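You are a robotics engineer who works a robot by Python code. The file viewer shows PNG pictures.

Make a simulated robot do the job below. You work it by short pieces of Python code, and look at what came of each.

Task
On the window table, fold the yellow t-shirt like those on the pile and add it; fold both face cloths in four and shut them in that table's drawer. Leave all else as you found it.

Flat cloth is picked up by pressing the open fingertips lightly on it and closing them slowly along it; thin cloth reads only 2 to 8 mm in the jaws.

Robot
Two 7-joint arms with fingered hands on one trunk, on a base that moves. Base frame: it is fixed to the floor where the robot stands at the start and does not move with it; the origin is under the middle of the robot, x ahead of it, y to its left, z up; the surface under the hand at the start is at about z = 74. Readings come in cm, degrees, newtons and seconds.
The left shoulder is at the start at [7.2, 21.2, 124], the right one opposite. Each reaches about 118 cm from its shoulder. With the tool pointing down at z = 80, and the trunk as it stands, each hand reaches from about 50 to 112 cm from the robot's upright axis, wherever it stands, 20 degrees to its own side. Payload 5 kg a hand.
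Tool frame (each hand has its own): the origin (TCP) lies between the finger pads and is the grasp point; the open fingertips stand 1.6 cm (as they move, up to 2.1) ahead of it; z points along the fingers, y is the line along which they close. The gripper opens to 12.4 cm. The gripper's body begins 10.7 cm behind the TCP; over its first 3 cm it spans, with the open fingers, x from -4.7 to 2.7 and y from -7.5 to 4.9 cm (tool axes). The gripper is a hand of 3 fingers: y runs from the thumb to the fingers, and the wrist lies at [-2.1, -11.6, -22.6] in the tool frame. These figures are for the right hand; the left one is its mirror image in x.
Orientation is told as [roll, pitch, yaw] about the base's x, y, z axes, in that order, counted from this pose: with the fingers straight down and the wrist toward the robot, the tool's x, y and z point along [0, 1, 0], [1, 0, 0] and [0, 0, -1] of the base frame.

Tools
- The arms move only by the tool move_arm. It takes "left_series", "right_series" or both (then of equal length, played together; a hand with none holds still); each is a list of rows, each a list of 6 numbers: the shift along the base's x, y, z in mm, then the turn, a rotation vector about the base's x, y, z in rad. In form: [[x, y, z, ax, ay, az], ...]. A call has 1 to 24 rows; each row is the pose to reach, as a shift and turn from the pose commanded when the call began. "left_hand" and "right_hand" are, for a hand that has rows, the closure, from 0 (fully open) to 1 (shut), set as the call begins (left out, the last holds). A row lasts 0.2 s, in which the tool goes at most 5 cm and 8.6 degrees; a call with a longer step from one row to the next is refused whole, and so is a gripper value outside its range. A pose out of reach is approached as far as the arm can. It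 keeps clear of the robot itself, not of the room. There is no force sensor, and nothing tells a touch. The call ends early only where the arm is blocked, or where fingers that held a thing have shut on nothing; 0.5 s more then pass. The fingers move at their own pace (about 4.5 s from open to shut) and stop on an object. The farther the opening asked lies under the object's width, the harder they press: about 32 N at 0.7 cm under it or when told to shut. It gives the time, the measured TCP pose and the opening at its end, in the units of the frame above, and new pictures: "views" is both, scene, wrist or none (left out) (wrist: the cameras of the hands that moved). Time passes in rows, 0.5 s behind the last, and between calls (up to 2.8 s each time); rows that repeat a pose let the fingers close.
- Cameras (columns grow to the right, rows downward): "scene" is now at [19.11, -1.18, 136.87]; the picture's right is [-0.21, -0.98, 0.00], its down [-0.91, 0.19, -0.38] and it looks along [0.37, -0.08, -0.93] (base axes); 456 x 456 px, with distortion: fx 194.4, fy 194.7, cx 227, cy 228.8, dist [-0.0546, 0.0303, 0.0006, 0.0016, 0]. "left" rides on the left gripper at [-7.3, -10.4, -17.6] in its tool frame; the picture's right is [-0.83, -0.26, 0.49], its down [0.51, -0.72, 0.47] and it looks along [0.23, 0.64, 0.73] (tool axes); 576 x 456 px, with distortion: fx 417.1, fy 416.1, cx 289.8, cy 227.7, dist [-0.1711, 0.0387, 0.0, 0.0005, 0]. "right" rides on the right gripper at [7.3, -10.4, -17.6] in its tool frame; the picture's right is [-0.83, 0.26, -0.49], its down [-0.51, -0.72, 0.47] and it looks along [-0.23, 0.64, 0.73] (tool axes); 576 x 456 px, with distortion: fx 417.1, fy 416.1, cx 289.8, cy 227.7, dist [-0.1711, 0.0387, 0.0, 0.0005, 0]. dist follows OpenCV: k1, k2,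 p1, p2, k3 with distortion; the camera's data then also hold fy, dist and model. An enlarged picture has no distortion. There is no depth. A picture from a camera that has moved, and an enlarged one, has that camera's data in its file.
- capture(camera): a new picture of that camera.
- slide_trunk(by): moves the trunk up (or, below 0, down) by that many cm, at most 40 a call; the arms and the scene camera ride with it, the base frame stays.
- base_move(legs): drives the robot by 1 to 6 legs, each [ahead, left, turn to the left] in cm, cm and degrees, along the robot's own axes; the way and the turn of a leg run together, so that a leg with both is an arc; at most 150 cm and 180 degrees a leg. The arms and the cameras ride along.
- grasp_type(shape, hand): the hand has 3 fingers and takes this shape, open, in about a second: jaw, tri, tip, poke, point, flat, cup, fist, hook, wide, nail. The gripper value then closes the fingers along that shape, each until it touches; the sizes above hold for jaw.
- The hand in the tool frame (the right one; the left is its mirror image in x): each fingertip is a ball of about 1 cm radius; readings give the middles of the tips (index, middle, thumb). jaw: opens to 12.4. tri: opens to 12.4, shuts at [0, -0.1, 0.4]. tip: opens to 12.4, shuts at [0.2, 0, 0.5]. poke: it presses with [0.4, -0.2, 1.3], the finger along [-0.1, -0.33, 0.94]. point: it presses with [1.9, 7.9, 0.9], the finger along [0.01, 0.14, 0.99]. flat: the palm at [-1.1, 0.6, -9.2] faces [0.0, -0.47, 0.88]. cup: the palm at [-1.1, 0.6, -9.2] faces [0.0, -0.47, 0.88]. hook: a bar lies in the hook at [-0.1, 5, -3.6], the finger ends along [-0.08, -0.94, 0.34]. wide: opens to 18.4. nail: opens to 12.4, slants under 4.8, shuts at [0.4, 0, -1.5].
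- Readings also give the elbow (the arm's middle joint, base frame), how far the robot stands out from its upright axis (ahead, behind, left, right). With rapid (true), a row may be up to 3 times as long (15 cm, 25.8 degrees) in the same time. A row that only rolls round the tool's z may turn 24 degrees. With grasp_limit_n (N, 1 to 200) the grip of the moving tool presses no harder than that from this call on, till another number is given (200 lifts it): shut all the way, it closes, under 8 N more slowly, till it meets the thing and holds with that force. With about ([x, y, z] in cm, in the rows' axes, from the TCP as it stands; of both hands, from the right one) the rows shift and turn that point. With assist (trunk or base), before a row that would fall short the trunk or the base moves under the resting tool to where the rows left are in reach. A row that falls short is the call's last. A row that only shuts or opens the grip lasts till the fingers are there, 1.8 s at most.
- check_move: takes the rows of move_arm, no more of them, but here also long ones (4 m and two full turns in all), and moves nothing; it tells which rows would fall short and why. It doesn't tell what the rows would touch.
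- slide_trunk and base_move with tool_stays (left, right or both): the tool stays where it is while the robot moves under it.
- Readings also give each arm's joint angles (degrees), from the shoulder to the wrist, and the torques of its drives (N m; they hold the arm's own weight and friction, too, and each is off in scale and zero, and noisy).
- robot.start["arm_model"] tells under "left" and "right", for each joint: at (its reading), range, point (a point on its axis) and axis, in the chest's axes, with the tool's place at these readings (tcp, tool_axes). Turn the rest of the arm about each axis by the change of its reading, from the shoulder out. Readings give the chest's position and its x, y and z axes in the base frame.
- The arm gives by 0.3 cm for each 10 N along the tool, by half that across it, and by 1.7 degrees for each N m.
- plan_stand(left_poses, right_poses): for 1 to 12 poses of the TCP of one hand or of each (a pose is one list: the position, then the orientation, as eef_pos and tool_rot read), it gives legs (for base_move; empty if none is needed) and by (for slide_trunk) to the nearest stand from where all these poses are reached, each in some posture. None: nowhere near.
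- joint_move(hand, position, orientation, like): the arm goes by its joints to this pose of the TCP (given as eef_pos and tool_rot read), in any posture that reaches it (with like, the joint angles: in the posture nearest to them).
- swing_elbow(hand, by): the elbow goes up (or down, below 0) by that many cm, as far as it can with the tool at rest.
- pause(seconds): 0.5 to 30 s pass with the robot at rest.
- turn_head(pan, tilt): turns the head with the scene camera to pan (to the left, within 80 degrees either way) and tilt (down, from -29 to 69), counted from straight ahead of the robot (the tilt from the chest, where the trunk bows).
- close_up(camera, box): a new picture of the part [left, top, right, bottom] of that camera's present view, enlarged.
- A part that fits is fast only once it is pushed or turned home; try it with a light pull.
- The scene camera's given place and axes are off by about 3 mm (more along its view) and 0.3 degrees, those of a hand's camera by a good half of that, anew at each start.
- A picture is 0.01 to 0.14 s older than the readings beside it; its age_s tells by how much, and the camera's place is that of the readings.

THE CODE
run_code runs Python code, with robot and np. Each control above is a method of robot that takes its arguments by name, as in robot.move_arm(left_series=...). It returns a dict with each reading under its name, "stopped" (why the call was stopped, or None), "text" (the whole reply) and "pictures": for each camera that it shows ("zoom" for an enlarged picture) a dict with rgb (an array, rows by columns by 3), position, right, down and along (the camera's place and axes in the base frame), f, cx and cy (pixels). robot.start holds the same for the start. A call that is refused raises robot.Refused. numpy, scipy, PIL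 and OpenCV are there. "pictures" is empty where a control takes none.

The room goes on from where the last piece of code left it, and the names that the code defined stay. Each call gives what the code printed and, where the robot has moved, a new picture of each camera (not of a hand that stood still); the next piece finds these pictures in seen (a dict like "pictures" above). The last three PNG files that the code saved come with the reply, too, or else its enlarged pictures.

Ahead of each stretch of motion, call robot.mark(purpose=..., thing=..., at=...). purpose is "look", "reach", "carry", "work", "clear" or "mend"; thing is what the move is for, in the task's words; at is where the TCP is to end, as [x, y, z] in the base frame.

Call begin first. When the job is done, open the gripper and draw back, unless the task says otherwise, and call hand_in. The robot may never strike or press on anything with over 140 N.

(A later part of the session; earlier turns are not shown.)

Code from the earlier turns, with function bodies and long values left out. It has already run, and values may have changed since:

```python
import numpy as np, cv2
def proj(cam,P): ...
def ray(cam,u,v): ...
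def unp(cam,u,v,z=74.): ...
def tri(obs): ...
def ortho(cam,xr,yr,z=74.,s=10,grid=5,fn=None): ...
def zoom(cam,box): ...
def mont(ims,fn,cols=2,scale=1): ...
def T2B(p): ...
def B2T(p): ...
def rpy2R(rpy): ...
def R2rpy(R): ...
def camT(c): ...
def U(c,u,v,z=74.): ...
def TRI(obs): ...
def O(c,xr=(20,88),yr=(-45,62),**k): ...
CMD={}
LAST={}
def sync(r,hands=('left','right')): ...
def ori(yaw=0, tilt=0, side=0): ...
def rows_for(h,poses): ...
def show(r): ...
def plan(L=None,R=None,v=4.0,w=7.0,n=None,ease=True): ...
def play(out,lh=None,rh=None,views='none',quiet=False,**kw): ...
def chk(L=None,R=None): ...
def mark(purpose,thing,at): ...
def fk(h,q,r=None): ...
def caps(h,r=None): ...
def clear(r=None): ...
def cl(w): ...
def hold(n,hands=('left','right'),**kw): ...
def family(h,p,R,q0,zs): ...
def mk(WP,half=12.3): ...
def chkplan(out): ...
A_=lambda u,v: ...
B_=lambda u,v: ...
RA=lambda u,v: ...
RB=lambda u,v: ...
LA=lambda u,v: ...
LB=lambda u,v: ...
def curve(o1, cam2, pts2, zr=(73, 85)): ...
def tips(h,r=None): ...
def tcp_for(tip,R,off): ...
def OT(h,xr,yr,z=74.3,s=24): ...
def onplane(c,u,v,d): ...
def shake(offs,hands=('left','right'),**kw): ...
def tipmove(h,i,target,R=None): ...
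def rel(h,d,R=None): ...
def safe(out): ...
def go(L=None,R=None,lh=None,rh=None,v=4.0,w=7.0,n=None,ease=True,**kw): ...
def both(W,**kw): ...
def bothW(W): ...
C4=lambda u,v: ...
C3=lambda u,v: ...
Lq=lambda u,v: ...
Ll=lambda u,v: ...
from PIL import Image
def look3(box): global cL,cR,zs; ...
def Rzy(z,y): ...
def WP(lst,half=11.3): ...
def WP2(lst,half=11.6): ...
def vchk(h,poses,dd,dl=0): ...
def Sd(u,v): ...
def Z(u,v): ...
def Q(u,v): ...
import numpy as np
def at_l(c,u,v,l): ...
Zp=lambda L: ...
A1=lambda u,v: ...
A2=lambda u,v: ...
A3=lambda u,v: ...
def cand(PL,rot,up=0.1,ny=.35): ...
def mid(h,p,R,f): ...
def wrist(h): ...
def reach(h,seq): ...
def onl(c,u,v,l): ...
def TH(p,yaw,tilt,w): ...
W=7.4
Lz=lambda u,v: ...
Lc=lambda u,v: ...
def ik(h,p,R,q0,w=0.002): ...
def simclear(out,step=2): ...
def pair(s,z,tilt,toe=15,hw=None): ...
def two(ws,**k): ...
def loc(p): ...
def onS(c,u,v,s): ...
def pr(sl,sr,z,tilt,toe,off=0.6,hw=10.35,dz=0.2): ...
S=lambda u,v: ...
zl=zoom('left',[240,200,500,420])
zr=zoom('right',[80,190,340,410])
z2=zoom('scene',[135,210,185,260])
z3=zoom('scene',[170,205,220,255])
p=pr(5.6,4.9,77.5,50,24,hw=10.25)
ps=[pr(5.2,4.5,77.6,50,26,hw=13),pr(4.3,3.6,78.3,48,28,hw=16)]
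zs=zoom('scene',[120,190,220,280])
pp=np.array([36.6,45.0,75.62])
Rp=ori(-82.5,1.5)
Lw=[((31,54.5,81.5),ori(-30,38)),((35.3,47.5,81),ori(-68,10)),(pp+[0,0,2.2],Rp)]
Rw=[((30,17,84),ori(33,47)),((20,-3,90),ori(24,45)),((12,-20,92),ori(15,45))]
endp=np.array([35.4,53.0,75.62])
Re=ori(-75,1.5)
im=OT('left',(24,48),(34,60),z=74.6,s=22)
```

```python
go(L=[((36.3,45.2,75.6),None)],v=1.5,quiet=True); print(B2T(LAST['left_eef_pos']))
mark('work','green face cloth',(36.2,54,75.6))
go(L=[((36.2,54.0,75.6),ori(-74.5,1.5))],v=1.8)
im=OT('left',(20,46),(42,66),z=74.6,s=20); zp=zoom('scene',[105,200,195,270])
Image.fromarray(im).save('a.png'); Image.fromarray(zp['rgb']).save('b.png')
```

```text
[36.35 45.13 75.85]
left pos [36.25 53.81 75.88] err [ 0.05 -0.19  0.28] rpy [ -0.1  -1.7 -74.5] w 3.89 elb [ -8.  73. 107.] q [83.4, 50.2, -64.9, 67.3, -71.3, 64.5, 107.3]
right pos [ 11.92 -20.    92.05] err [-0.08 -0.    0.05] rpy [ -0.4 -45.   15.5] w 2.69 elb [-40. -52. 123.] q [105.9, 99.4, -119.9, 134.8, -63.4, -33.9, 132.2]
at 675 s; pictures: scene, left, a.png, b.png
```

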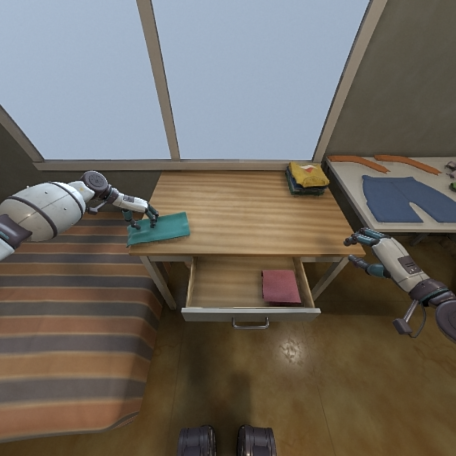

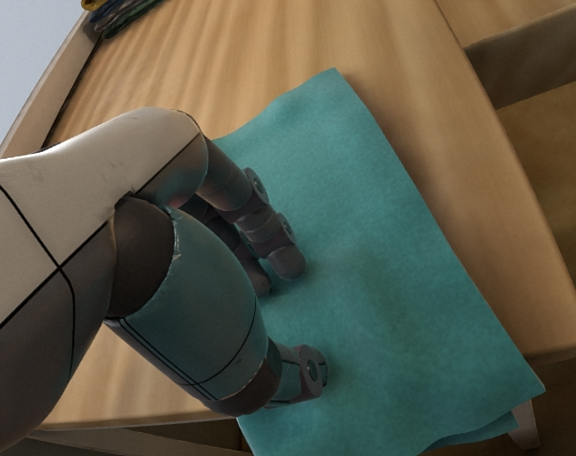

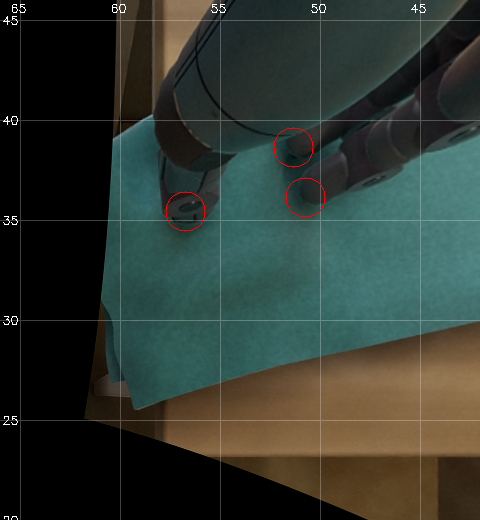

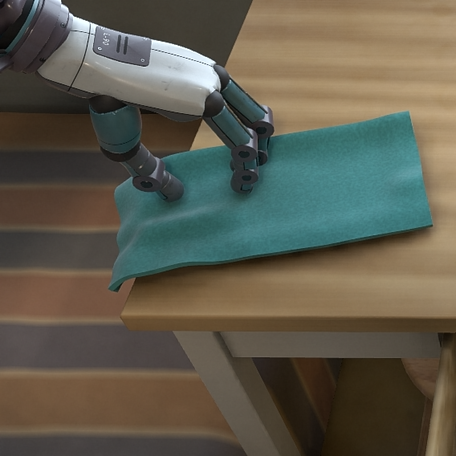

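```python
p=CMD['left'][0]
Lw=[(p+[0,0.3,2.2],ori(-74,3)),((33,60.5,80),ori(-68,28)),TH((29.8,65,72),-60,54,W),TH((29.8,62.8,68.5),-55,66,W)]
rest=[TH((32,57.4,67.9),-52,70,W),((32.3,59.2,75.3),ori(-74,56)),((34,42,103),ori(-85,12)),((14.5,23,89.6),ori(-82,2)),((14,0,69),ori(-90,-8)),((14,18,67),ori(-90,35))]
print(reach('left',Lw+rest))
mark('reach','green face cloth',(32.3,59.2,75.3))
go(L=Lw,lh=cl(W),v=2.5,w=7)
print(tips('left'))
zl=zoom('left',[250,170,510,400]); zs=zoom('scene',[110,212,160,262]); mont([zl,zs],'m.png',scale=1.2)
```

```text
ok
left pos [30.71 61.58 73.  ] err [ 0.01  0.06 -0.  ] rpy [  0.6 -66.  -55.6] w 7.28 elb [-19.  70.  92.] q [51.1, 43.7, -28.5, 45.3, -13.9, 78.9, 60.2]
right pos [ 11.95 -19.98  92.06] err [-0.05  0.02  0.06] rpy [ -0.4 -45.   15.5] w 2.69 elb [-40. -52. 123.] q [105.9, 99.4, -119.9, 134.8, -63.3, -33.9, 132.1]
[[31.35 59.1  77.12]
 [33.35 60.56 77.17]
 [29.71 62.93 68.48]]
at 678 s; pictures: scene, left, m.png
```

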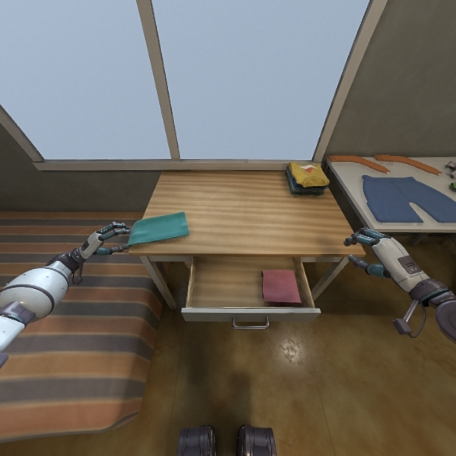

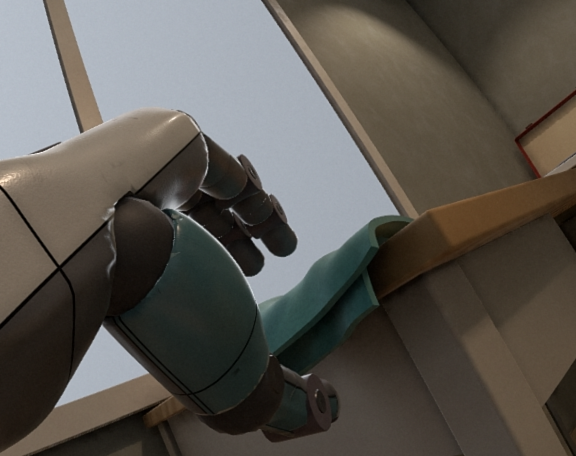

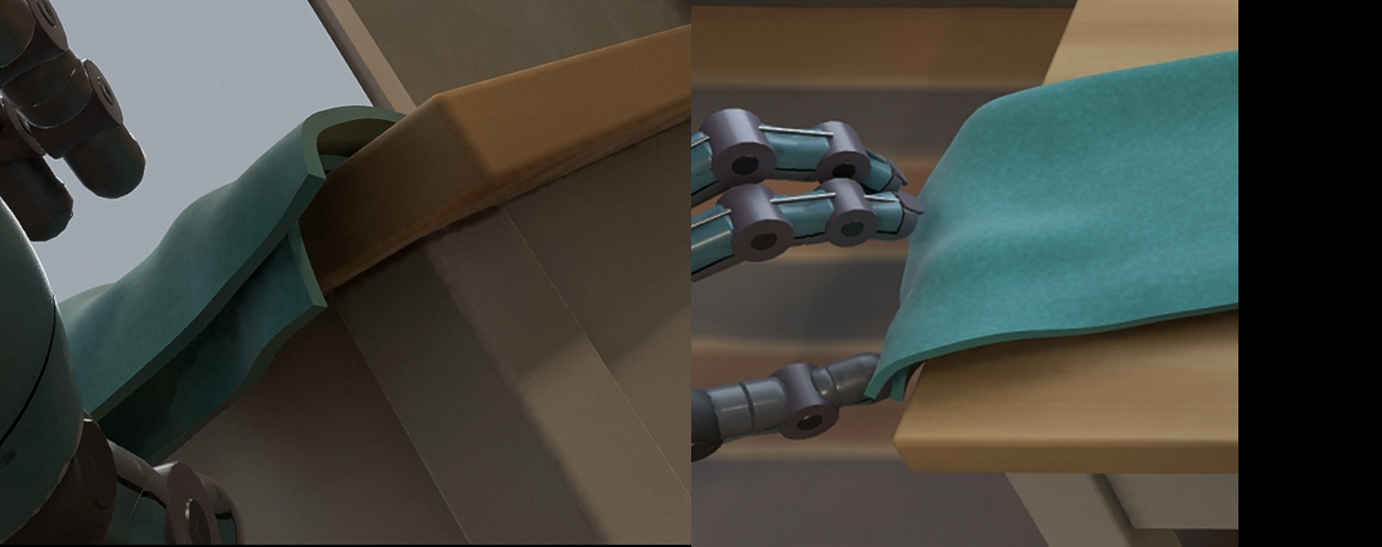

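```python
for l in (58.6,59.4): print([onl(zl,u/1.2,v/1.2,l).round(1) for u,v in [(324,306),(240,395),(150,462)]])
zmin=min(onl(zl,240/1.2,395/1.2,59)[2],onl(zl,150/1.2,462/1.2,59)[2]); print(zmin)
assert zmin>69.2
zt=min(68.2,zmin-1.45)
go(L=[TH((31,60.2,zt),-52,70,W),TH((32.1,57.5,zt),-52,70,W)],v=1.6,quiet=True)
mark('work','green face cloth',(32.3,59.2,75.3))
go(L=[TH((32.1,57.8,zt+1.3),-52,70,W),TH((31.9,59.1,zt+2.1),-55,70,W),TH((31.8,60.1,71.7),-61,67,W)],v=1.0,w=4)
print(tips('left'))
zl=zoom('left',[200,200,520,456]); zs=zoom('scene',[105,210,160,265]); mont([zl,zs],'m.png',scale=1.2)
```

```text
[array([27.7, 58.6, 71.3]), array([31.7, 58.6, 70.5]), array([36.7, 58.6, 70. ])]
[array([26.9, 59.4, 71.3]), array([30.7, 59.4, 70.5]), array([35.5, 59.4, 70. ])]
69.97333714456019
left pos [32.49 58.82 76.23] err [-0.03  0.02  0.  ] rpy [ -0.2 -66.9 -61.1] w 7.28 elb [-16.  69.  93.] q [56.3, 42.7, -31.4, 44.1, -16.0, 82.4, 64.2]
right pos [ 11.95 -19.97  92.04] err [-0.05  0.03  0.04] rpy [ -0.5 -45.   15.5] w 2.69 elb [-40. -52. 123.] q [105.9, 99.4, -119.9, 134.8, -63.4, -33.9, 132.1]
[[32.84 56.36 80.39]
 [35.   57.59 80.43]
 [31.65 60.19 71.69]]
at 682 s; pictures: scene, left, m.png
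```

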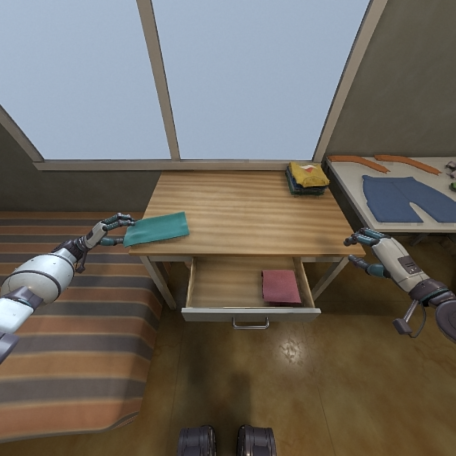

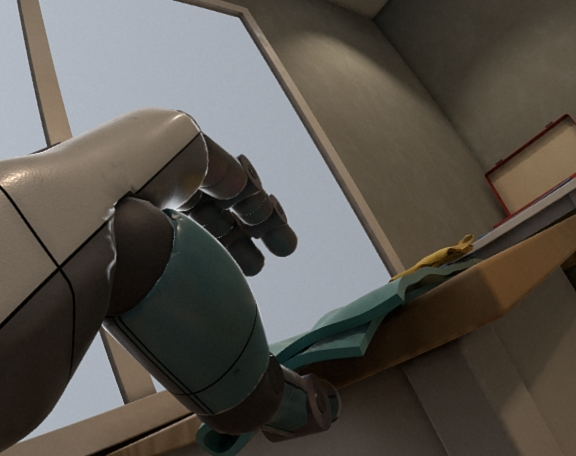

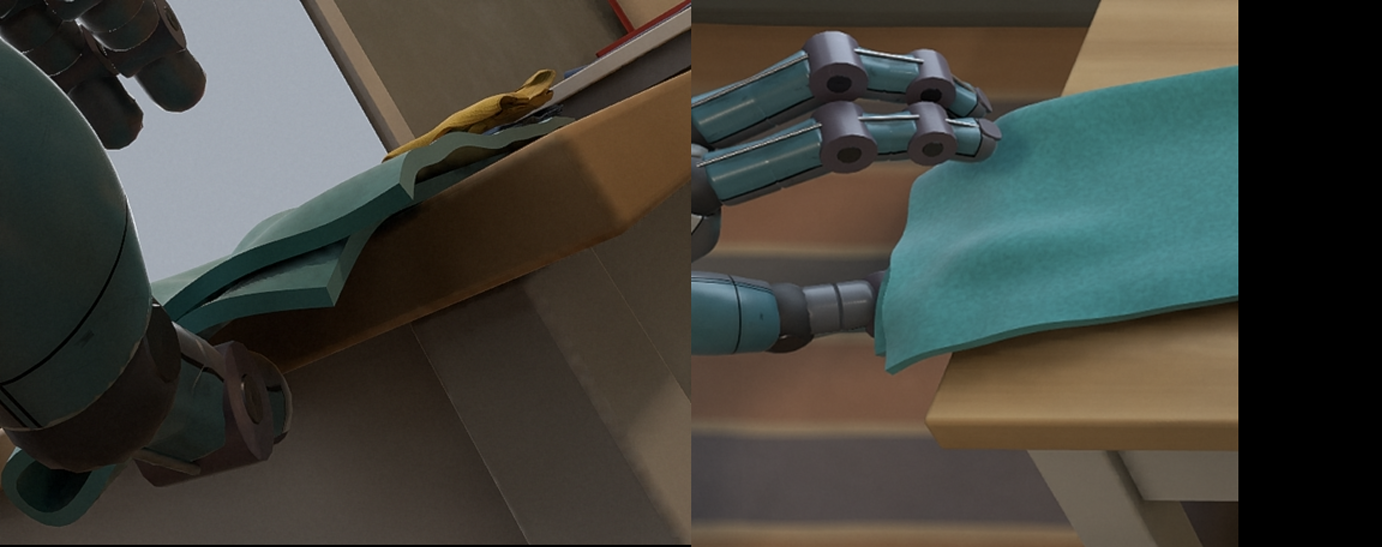

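```python
go(L=[((32.3,58.8,75.8),ori(-74.5,56))],lh=1,n=9,grasp_limit_n=11,quiet=True)
hold(1,hands=('left',),lh=1)
print(LAST['left_fingertips'],tips('left'))
zl=zoom('left',[200,200,520,456]); zs=zoom('scene',[105,210,160,265]); mont([zl,zs],'m.png',scale=1.2)
```

```text
left pos [32.33 58.76 75.77] err [ 0.03 -0.04 -0.03] rpy [  0.1 -55.9 -74.5] w 0.0 elb [-10.  68.  97.] q [68.1, 41.4, -41.0, 33.6, -27.5, 93.3, 67.7]
right pos [ 11.96 -19.97  92.04] err [-0.04  0.03  0.04] rpy [ -0.4 -45.   15.5] w 2.69 elb [-40. -52. 123.] q [105.9, 99.4, -119.9, 134.8, -63.4, -33.9, 132.1]
[[-0.81, 0.59, 0.61], [1.58, 0.54, 0.51], [-0.1, -1.66, 0.55]] [[31.78 57.74 75.92]
 [34.05 58.49 75.93]
 [32.11 59.19 74.09]]
at 685 s; pictures: scene, left, m.png
```

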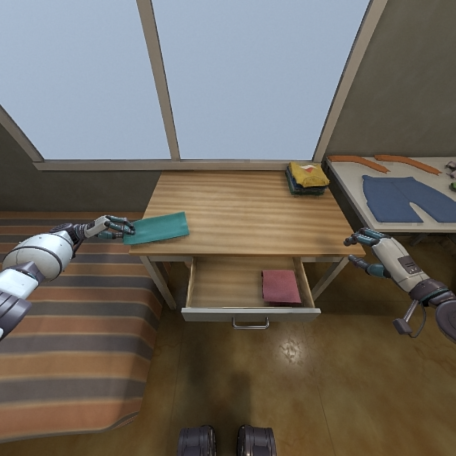

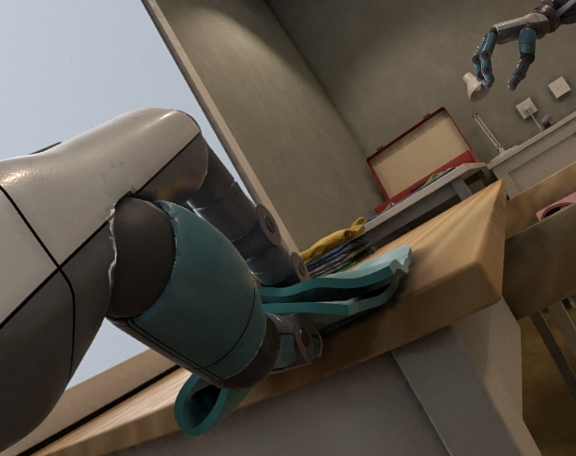

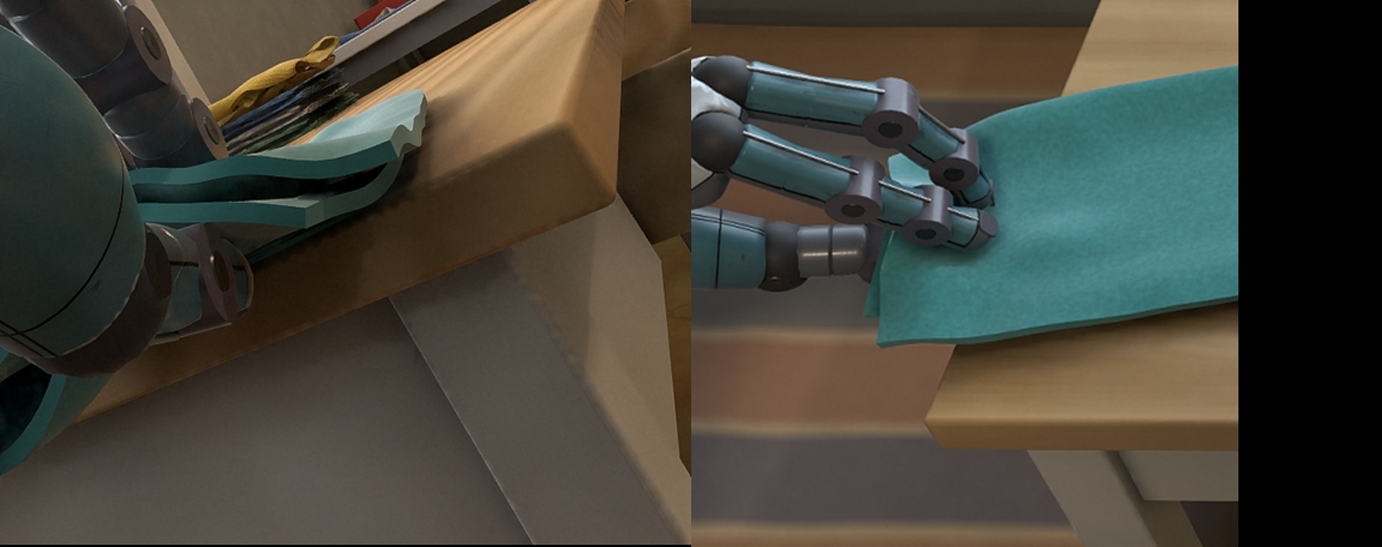

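```python
mark('carry','green face cloth',(14,23,90))
go(L=[((32.8,57,83),ori(-75,45)),((33.5,50.5,93),ori(-78,28)),((31.5,41,103),ori(-82,12)),((19,29,102.5),ori(-82,6)),((14.2,23.5,97),ori(-82,3)),((14,23,90),ori(-82,2))],v=3,w=6)
print(LAST['left_fingertips'])
```

```text
left pos [13.99 22.95 89.95] err [-0.01 -0.05 -0.05] rpy [  0.   -2.2 -81.9] w 0.0 elb [ -7.  74. 110.] q [90.2, 52.5, -73.6, 120.9, -94.0, 56.2, 159.8]
right pos [ 11.97 -19.92  92.06] err [-0.03  0.08  0.06] rpy [ -0.4 -45.   15.5] w 2.69 elb [-40. -52. 123.] q [105.9, 99.2, -120.0, 134.7, -63.4, -34.1, 132.1]
[[-0.78, 0.37, 0.49], [1.45, 0.21, 0.47], [0.0, -1.67, 0.42]]
at 691 s; pictures: scene, left
```

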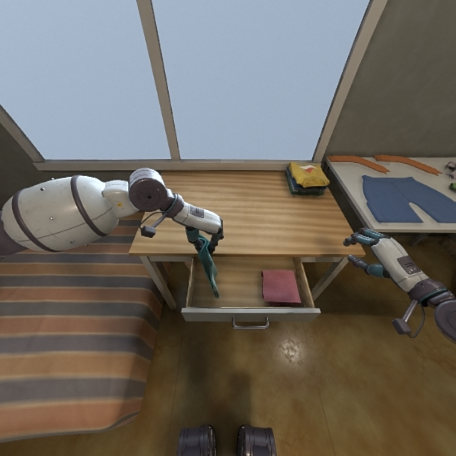

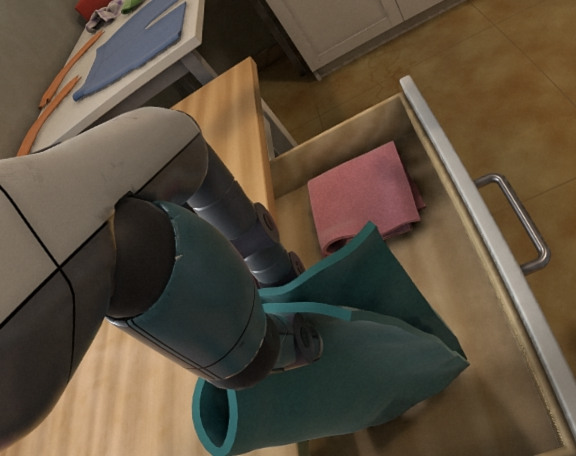

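```python
cL=robot.capture(camera='left')['pictures']['left']; zs=zoom('scene',[175,235,255,315]); mont([cL,zs],'m.png',scale=1.2)
```

```text
at 693 s; pictures: m.png
```

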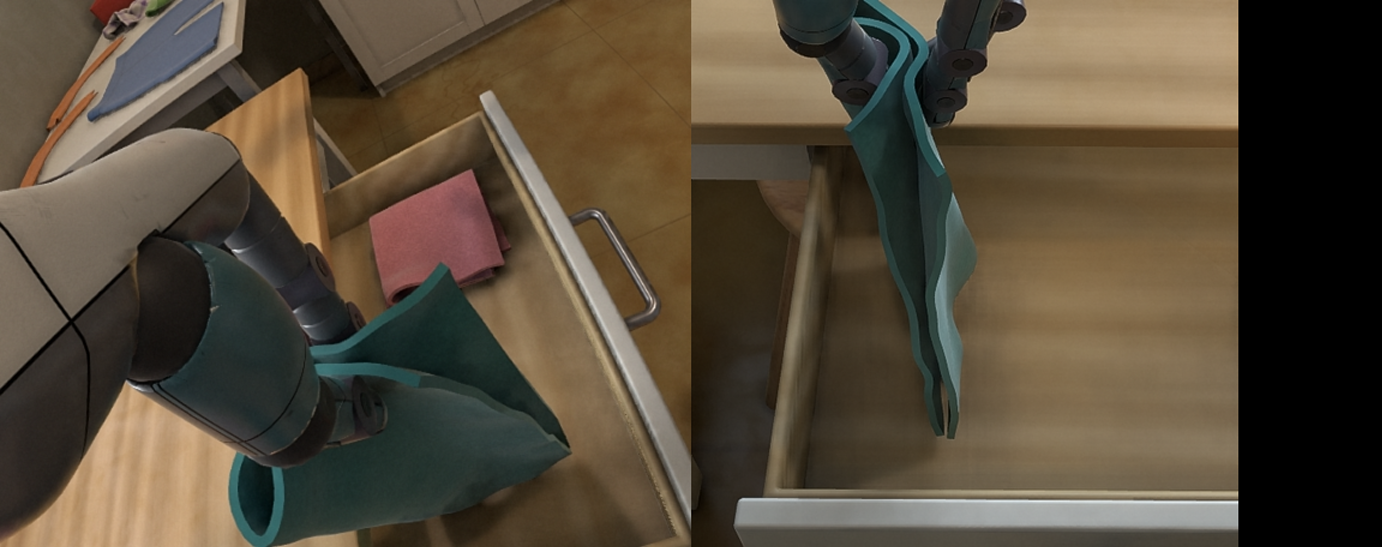

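```python
Pc,e=TRI([(cL,570/1.2,452/1.2),(zs,(945-691)/1.2,436/1.2)]); print(Pc,e)
dd=float(np.clip(14+(6.2-Pc[0]),12.5,15)); print(dd)
mark('work','green face cloth',(dd,-2,70.5))
ws=[((dd,18.5,86.6),ori(-85,0)),((dd,11,81.7),ori(-88,-4)),((dd,3.2,75.4),ori(-90,-7)),((dd,-2,70.6),ori(-90,-8))]
print(reach('left',ws+[((dd,0,73.5),ori(-90,0)),((dd,6,77),ori(-90,12)),((dd,16.5,67.3),ori(-90,36))]))
go(L=ws,v=1.8,w=5)
zs=zoom('scene',[200,245,300,325]); Image.fromarray(zs['rgb']).save('b.png')
Image.fromarray(O(zs,xr=(0,25),yr=(-15,30),z=63.7,s=16)).save('a.png')
```

```text
[ 7.89 22.95 66.46] [0.08 0.08]
12.5
ok
left pos [12.53 -2.07 70.56] err [ 0.03 -0.07 -0.04] rpy [  0.1   8.  -90.1] w 0.0 elb [ 4. 49. 99.] q [84.9, 16.9, -87.6, 96.5, -115.6, 58.1, 167.5]
right pos [ 11.97 -19.93  92.05] err [-0.03  0.07  0.05] rpy [ -0.4 -45.   15.5] w 2.69 elb [-40. -52. 123.] q [105.8, 99.1, -120.1, 134.7, -63.5, -34.2, 132.2]
at 698 s; pictures: scene, left, b.png, a.png
```

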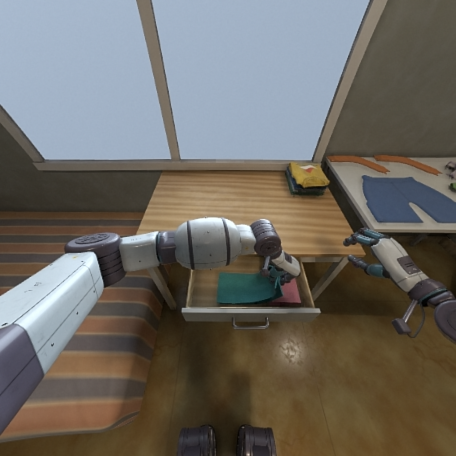

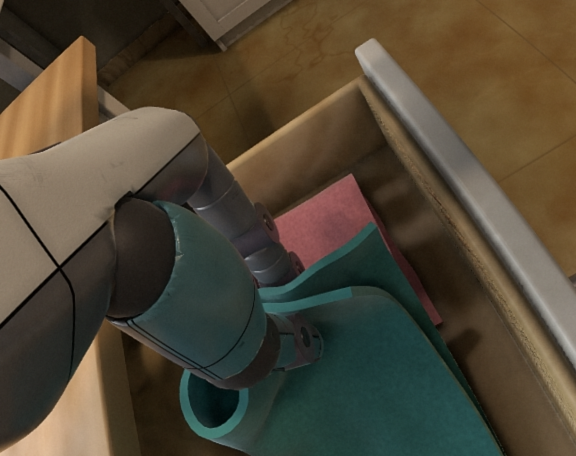

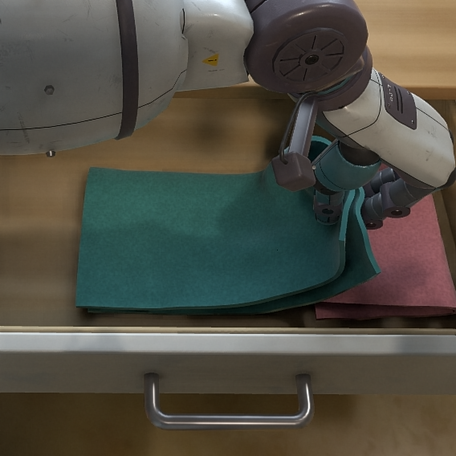

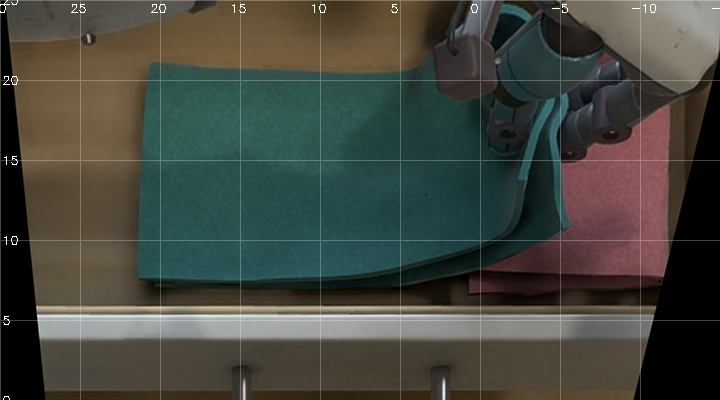

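```python
d_=12.7
mark('work','green face cloth',(d_,16.8,67))
go(L=[((d_,0.7,74),ori(-90,-1)),((d_,6.3,77),ori(-90,10)),((d_,12,74.5),ori(-90,22)),((d_,15.8,70.4),ori(-90,31)),((d_,16.8,67.1),ori(-90,34))],v=2,w=6)
print(LAST['left_fingertips'],tips('left'))
zs=zoom('scene',[200,245,310,325]); Image.fromarray(zs['rgb']).save('b.png')
Image.fromarray(O(zs,xr=(0,25),yr=(-15,32),z=64.2,s=16)).save('a.png')
```

```text
left pos [12.7  16.81 67.05] err [-0.    0.01 -0.05] rpy [  0.  -34.1 -90.2] w 0.0 elb [-17.  68.  92.] q [55.8, 41.7, -61.0, 94.7, -57.8, 42.8, 91.2]
right pos [ 11.97 -19.92  92.06] err [-0.03  0.08  0.06] rpy [ -0.4 -45.   15.5] w 2.69 elb [-40. -52. 123.] q [105.9, 99.2, -120.0, 134.7, -63.4, -34.1, 132.1]
[[-0.81, 0.48, 0.48], [1.62, 0.24, 0.54], [0.09, -1.62, 0.37]] [[11.88 16.15 66.92]
 [14.31 16.31 66.74]
 [12.79 17.95 65.84]]
at 701 s; pictures: scene, left, b.png, a.png
```

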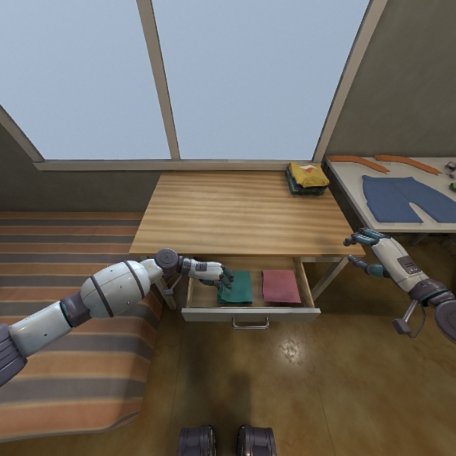

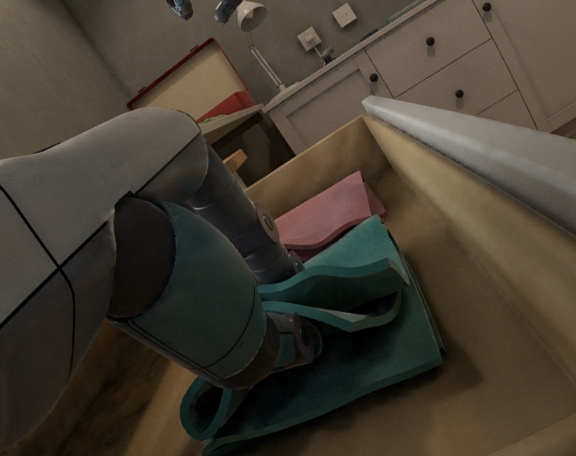

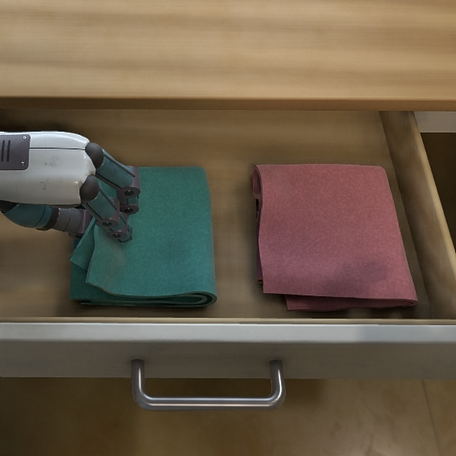

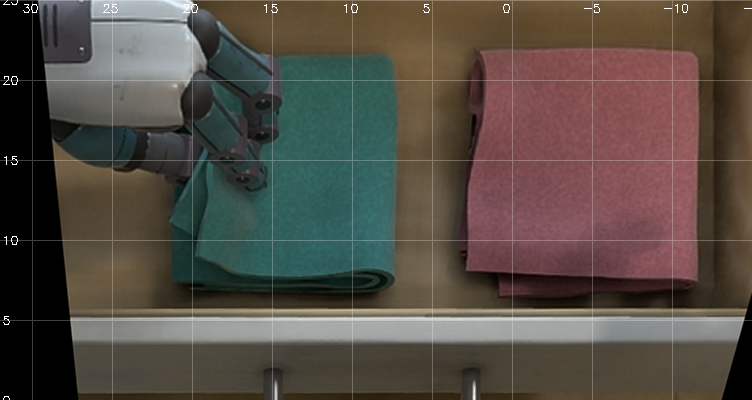

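```python
mark('clear','green face cloth',(d_,23,78))
go(L=[((d_,16.9,67.4),None)],lh=cl(2.8),n=5,quiet=True)
go(L=[((d_,20,68.4),ori(-90,32)),((d_,22,70.4),ori(-90,26)),((d_,24,78),ori(-85,22))],v=1.6,w=6)
zs=zoom('scene',[200,245,310,325]); Image.fromarray(zs['rgb']).save('b.png')
Image.fromarray(O(zs,xr=(0,25),yr=(-15,32),z=64.5,s=16)).save('a.png')
```

```text
left pos [12.7  23.98 78.02] err [ 0.   -0.02  0.02] rpy [ -0.1 -22.1 -85.1] w 2.95 elb [-16.  76. 102.] q [68.1, 55.7, -66.9, 111.9, -72.8, 38.3, 120.3]
right pos [ 11.97 -19.92  92.05] err [-0.03  0.08  0.05] rpy [ -0.4 -45.   15.5] w 2.69 elb [-40. -52. 123.] q [105.9, 99.2, -120.0, 134.7, -63.4, -34.1, 132.1]
at 706 s; pictures: scene, left, b.png, a.png
```

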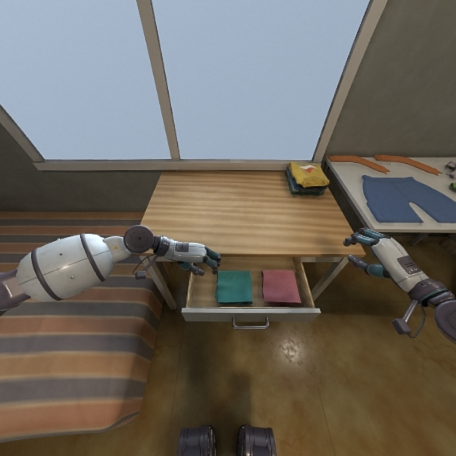

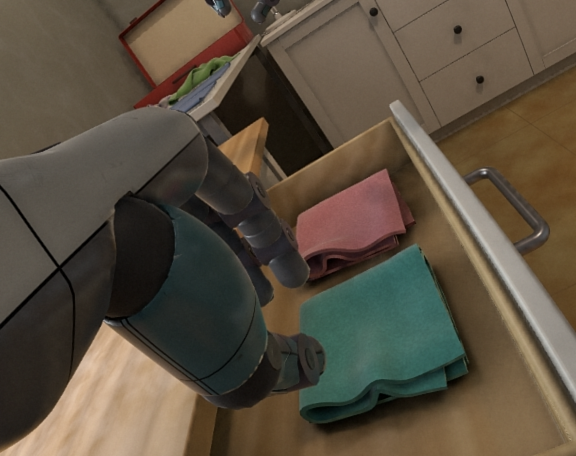

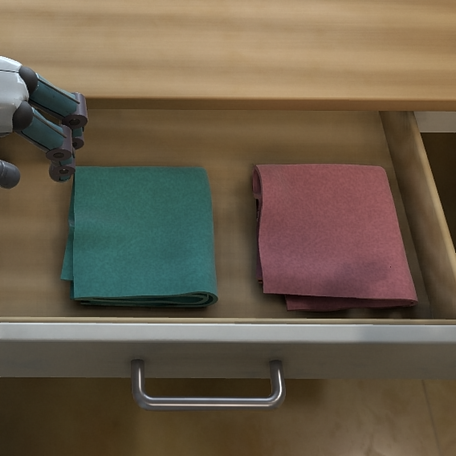

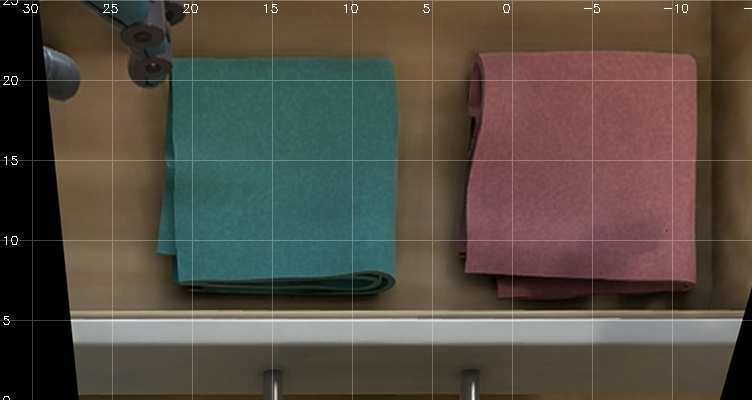

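```python
cL=robot.capture(camera='left')['pictures']['left']
print(TRI([(cL,545,233),(zs,141,402)]),TRI([(cL,489,174),(zs,279,401)]))
for u,v in [(520,205)]: print(curve((cL,u,v),zs,[(150,403),(270,403)],zr=(60,72)))
hb=np.array([-2.4,9.3,66.4])
def zdir(t,y=0): return ori(y,t)[:,2]
for yaw in (0,12):
    seq=[((-2,-5,82),ori(10,48)),(hb-5*zdir(50,yaw),ori(yaw,50)),(hb,ori(yaw,50)),(hb+[12,0,0],ori(yaw,62)),(hb+[24.5,0,0],ori(yaw,70)),(hb+[18,0,0.5],ori(yaw,68))]
    print(yaw,reach('right',seq))
```

```text
(array([-2.49, 14.87, 66.94]), array([0.23, 0.23])) (array([-2.33,  3.24, 66.33]), array([0.38, 0.38]))
(array([-2.48, 11.49, 67.55]), np.float64(0.3))
0 ok
12 ok
at 706 s; pictures: scene
```

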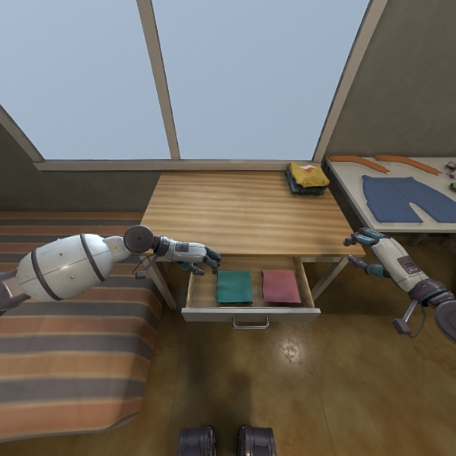

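```python
pre=hb-4.5*zdir(50)
Lw=[((12,32,88),ori(-65,24)),((11,42,93),ori(-45,26)),((10,48,95),ori(-30,28))]
Rw=[((1,-8,85),ori(10,47)),((-6,6.5,73.5),ori(2,50)),(pre,ori(0,50))]
mark('reach','drawer',hb)
go(L=Lw,R=Rw,lh=0,rh=cl(3.3),v=3.5,w=7)
cR=robot.capture(camera='right')['pictures']['right']; im=cR['rgb'].copy()
for p in proj(camT(cR),[(-2.9,l,66.6) for l in (3.3,6,9,12,14.8)])[0]: cv2.circle(im,(int(p[0]),int(p[1])),3,(255,0,0),-1)
Image.fromarray(im).save('a.png')
```

```text
left pos [10.   47.99 95.01] err [ 0.   -0.01  0.01] rpy [ -0.  -28.2 -30. ] w 11.66 elb [-46.  74.  94.] q [2.7, 47.4, 23.2, 138.8, -114.8, 47.9, 172.3]
right pos [-5.84  9.3  69.39] err [0.01 0.   0.1 ] rpy [ -0.3 -50.    0.5] w 3.16 elb [-23. -34.  89.] q [47.9, 43.3, -107.0, 122.7, -75.6, -99.4, 104.1]
at 711 s; pictures: scene, right, left, a.png
```

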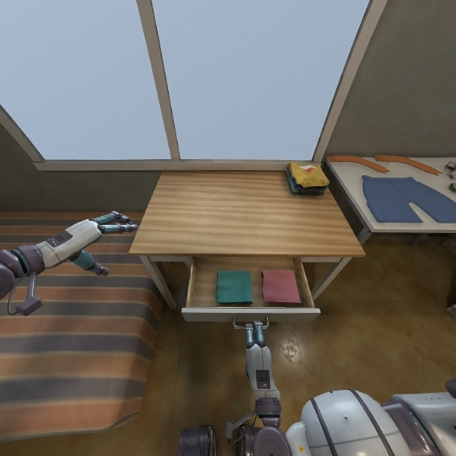

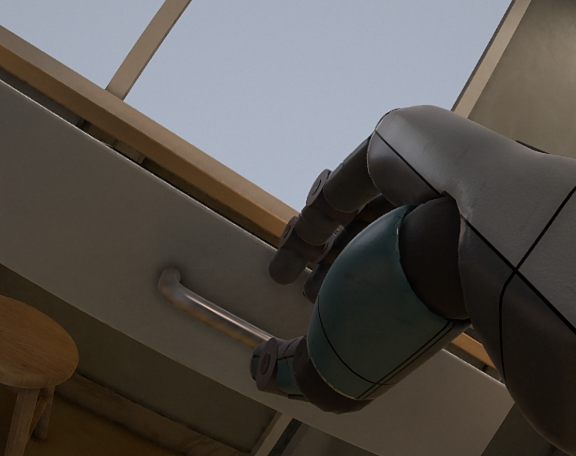

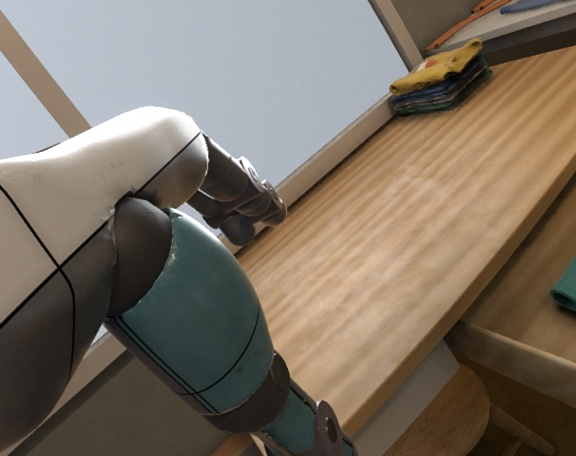

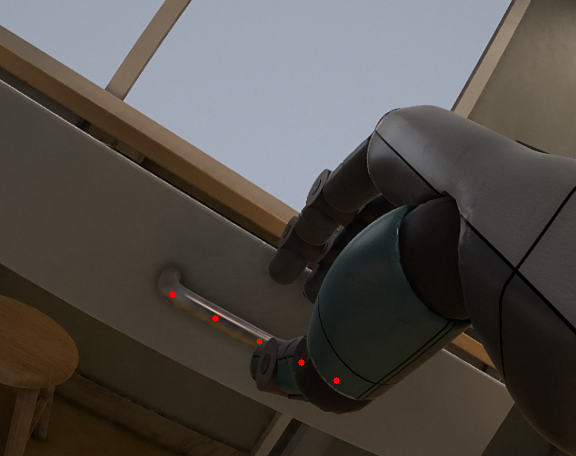

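```python
hb=np.array([-2.5,9.3,66.5])
go(R=[(hb,ori(0,50))],v=2,quiet=True)
hold(1,hands=('right',),rh=1,grasp_limit_n=18)
mark('work','drawer',hb+[24.6,0,0])
go(R=[(hb+[11,0,0],ori(0,62)),(hb+[23.3,0,-.1],ori(0,72))],v=2.2)
print(LAST['right_fingertips'])
zs=zoom('scene',[185,220,315,320]); Image.fromarray(zs['rgb']).save('b.png')
```

```text
left pos [10.03 47.99 94.97] err [ 0.03 -0.01 -0.03] rpy [  0.  -28.1 -30.1] w 11.66 elb [-46.  74.  94.] q [2.7, 47.5, 23.1, 138.8, -114.9, 47.9, 172.4]
right pos [-2.4   9.29 66.35] err [ 0.1  -0.01 -0.15] rpy [ -0.4 -49.9   0.6] w 0.42 elb [-22. -34.  89.] q [48.8, 42.4, -104.6, 117.7, -72.7, -96.0, 107.7]
left pos [ 9.94 47.91 95.02] err [-0.06 -0.09  0.02] rpy [  0.1 -28.2 -30.1] w 11.66 elb [-46.  74.  94.] q [2.7, 47.5, 23.1, 138.8, -114.9, 47.9, 172.4]
right pos [20.13  9.36 66.27] err [-0.67  0.06 -0.13] rpy [ -1.7 -71.5   2.1] w 0.14 elb [-13. -28.  89.] q [60.1, 33.8, -99.1, 90.8, -78.2, -90.9, 123.5]
[[0.82, -0.09, 0.08], [-1.53, 0.02, 0.12], [-0.1, -1.15, 0.32]]
at 720 s; pictures: scene, right, b.png
```

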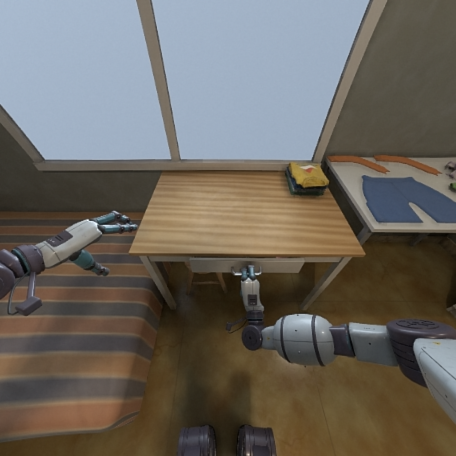

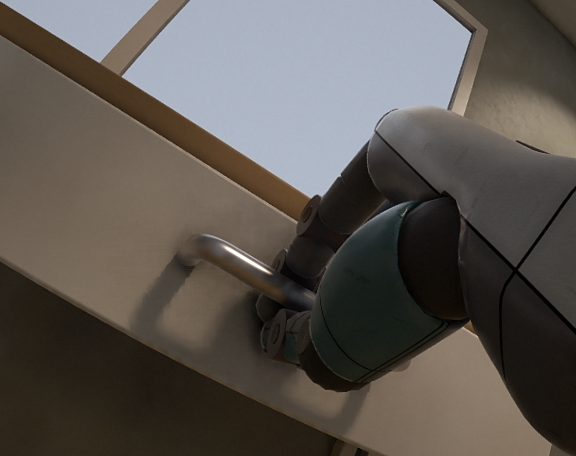

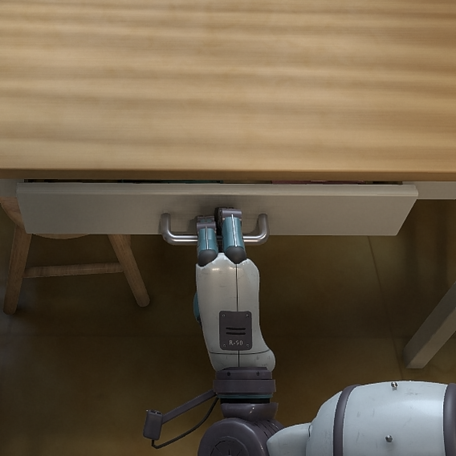

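```python
mark('work','drawer',(24.0,9.3,66.4))
go(R=[((24.3,9.3,66.35),ori(0,76))],v=1.2)
print(LAST['right_fingertips'],tips('right'))
zs=zoom('scene',[185,220,315,320]); Image.fromarray(zs['rgb']).save('b.png')
```

```text
left pos [ 9.95 47.93 95.02] err [-0.05 -0.07  0.02] rpy [  0.  -28.2 -30.1] w 11.66 elb [-46.  74.  94.] q [2.8, 47.5, 23.1, 138.8, -114.8, 48.0, 172.5]
right pos [23.61  9.47 66.23] err [-0.69  0.17 -0.12] rpy [ -2.1 -75.3   2.4] w 0.0 elb [-12. -26.  88.] q [61.6, 31.2, -98.7, 84.6, -79.6, -91.2, 127.0]
[[0.82, -0.09, 0.08], [-1.54, 0.03, 0.06], [-0.13, -1.19, 0.35]] [[23.66 10.29 66.12]
 [23.69  7.93 66.26]
 [23.65  9.33 64.99]]
at 722 s; pictures: scene, right, b.png
```

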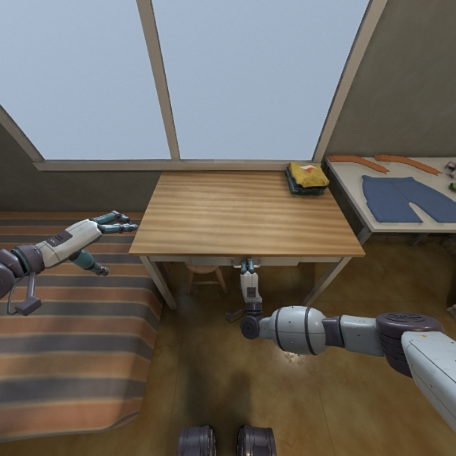

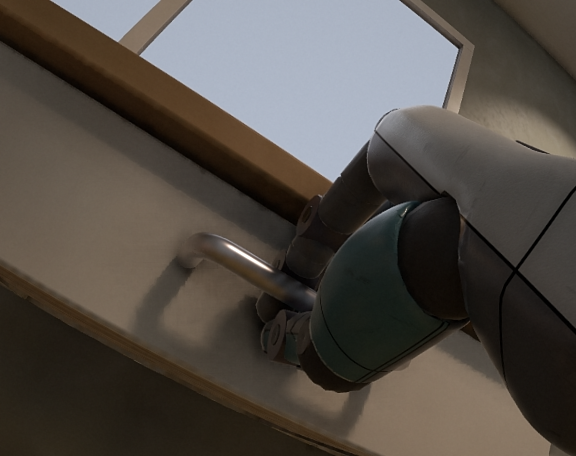

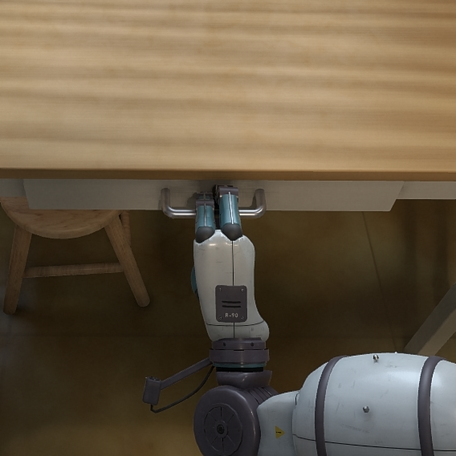

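```python
go(R=[((25.3,9.3,66.35),None)],v=0.6)
zs=zoom('scene',[185,220,315,320]); Image.fromarray(zs['rgb']).save('b.png')
```

```text
left pos [ 9.82 47.93 95.09] err [-0.18 -0.07  0.09] rpy [  0.1 -28.3 -30.1] w 11.66 elb [-46.  74.  94.] q [2.8, 47.5, 23.1, 138.8, -114.8, 48.0, 172.4]
right pos [23.94  9.45 66.37] err [-1.36  0.15  0.02] rpy [ -1.6 -75.4   1.7] w 0.33 elb [-12. -26.  88.] q [61.6, 31.1, -98.3, 84.3, -79.4, -90.9, 127.2]
at 725 s; pictures: scene, b.png
```

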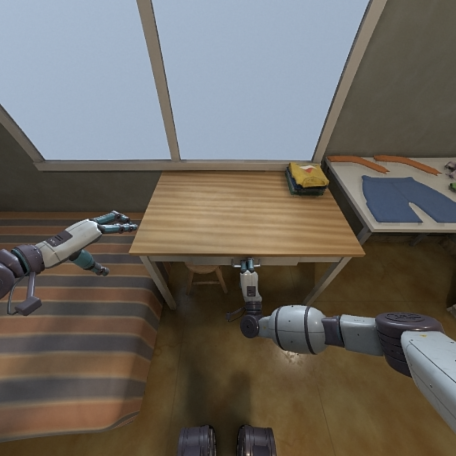

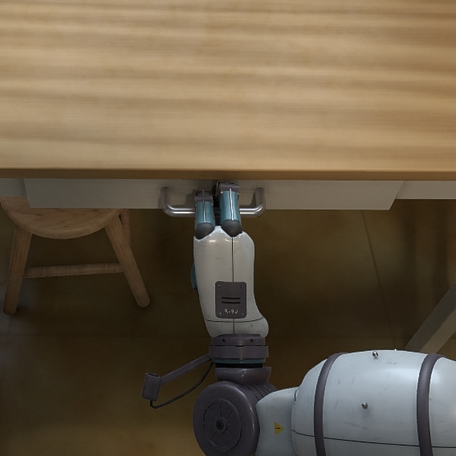

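```python
z2=zoom('scene',[222,245,272,285]); zr=zoom('right',[130,200,330,360]); mont([z2,zr],'m.png',scale=1.2)
print(z2['rgb'].shape,zr['rgb'].shape)
s0=robot.start['pictures']; print(s0.keys())
```

```text
(456, 456, 3) (454, 576, 3)
dict_keys(['scene', 'right', 'left'])
at 728 s; pictures: m.png
```

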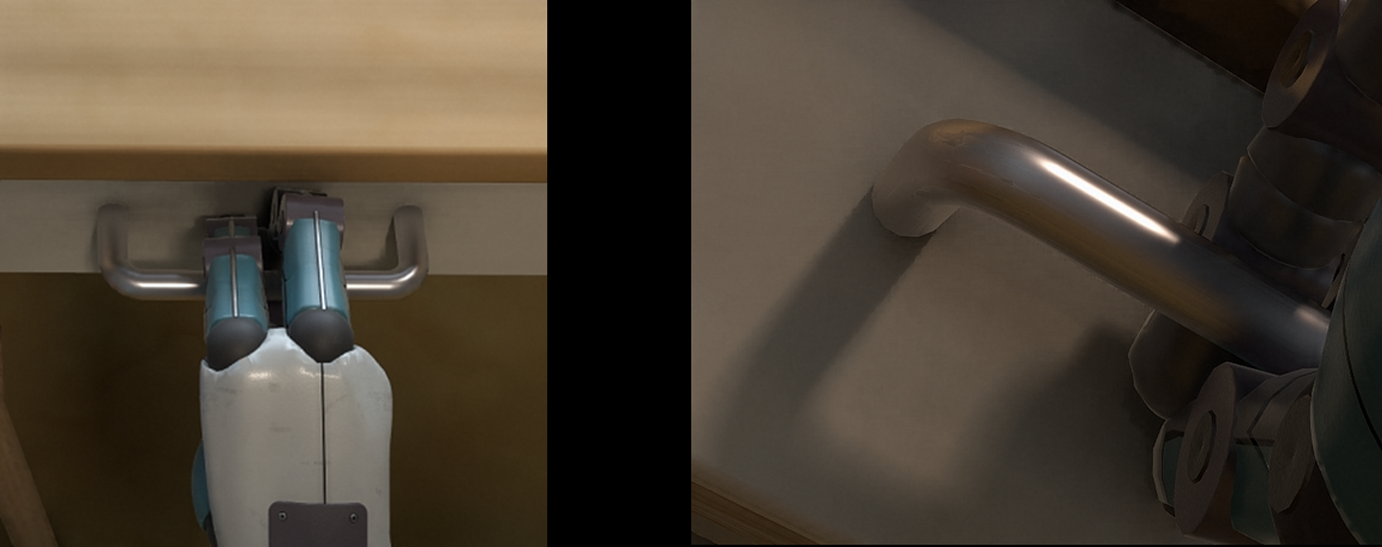

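```python
print('bar',U(z2,165/1.2,283/1.2,66.6),U(z2,375/1.2,283/1.2,66.6), curve((z2,165/1.2,283/1.2),zr,np.array([(960-691,155),(1100-691,220),(1300-691,335)])/1.2,zr=(62,70)))
mark('clear','drawer',(8,-12,86))
go(R=[((23.2,9.3,66.45),ori(0,78))],rh=cl(3.3),n=7,grasp_limit_n=200)
print(tips('right'))
zs=zoom('scene',[185,220,315,320]); Image.fromarray(zs['rgb']).save('b.png')
```

```text
bar [22.36 13.01 66.6 ] [22.41  4.72 66.6 ] (array([22.15, 13.03, 66.95]), np.float64(0.8))
left pos [10.03 47.95 95.  ] err [ 0.03 -0.05  0.  ] rpy [  0.  -28.2 -30.1] w 11.66 elb [-46.  74.  94.] q [2.8, 47.5, 23.1, 138.8, -114.8, 48.0, 172.5]
right pos [22.55  9.41 66.02] err [-0.65  0.11 -0.43] rpy [ -0.6 -78.3   0.8] w 3.7 elb [-12. -25.  88.] q [60.2, 30.5, -98.5, 82.7, -82.7, -93.7, 128.2]
[[23.82 10.29 69.33]
 [23.58  7.91 68.63]
 [22.42  9.41 63.12]]
at 730 s; pictures: scene, right, b.png
```

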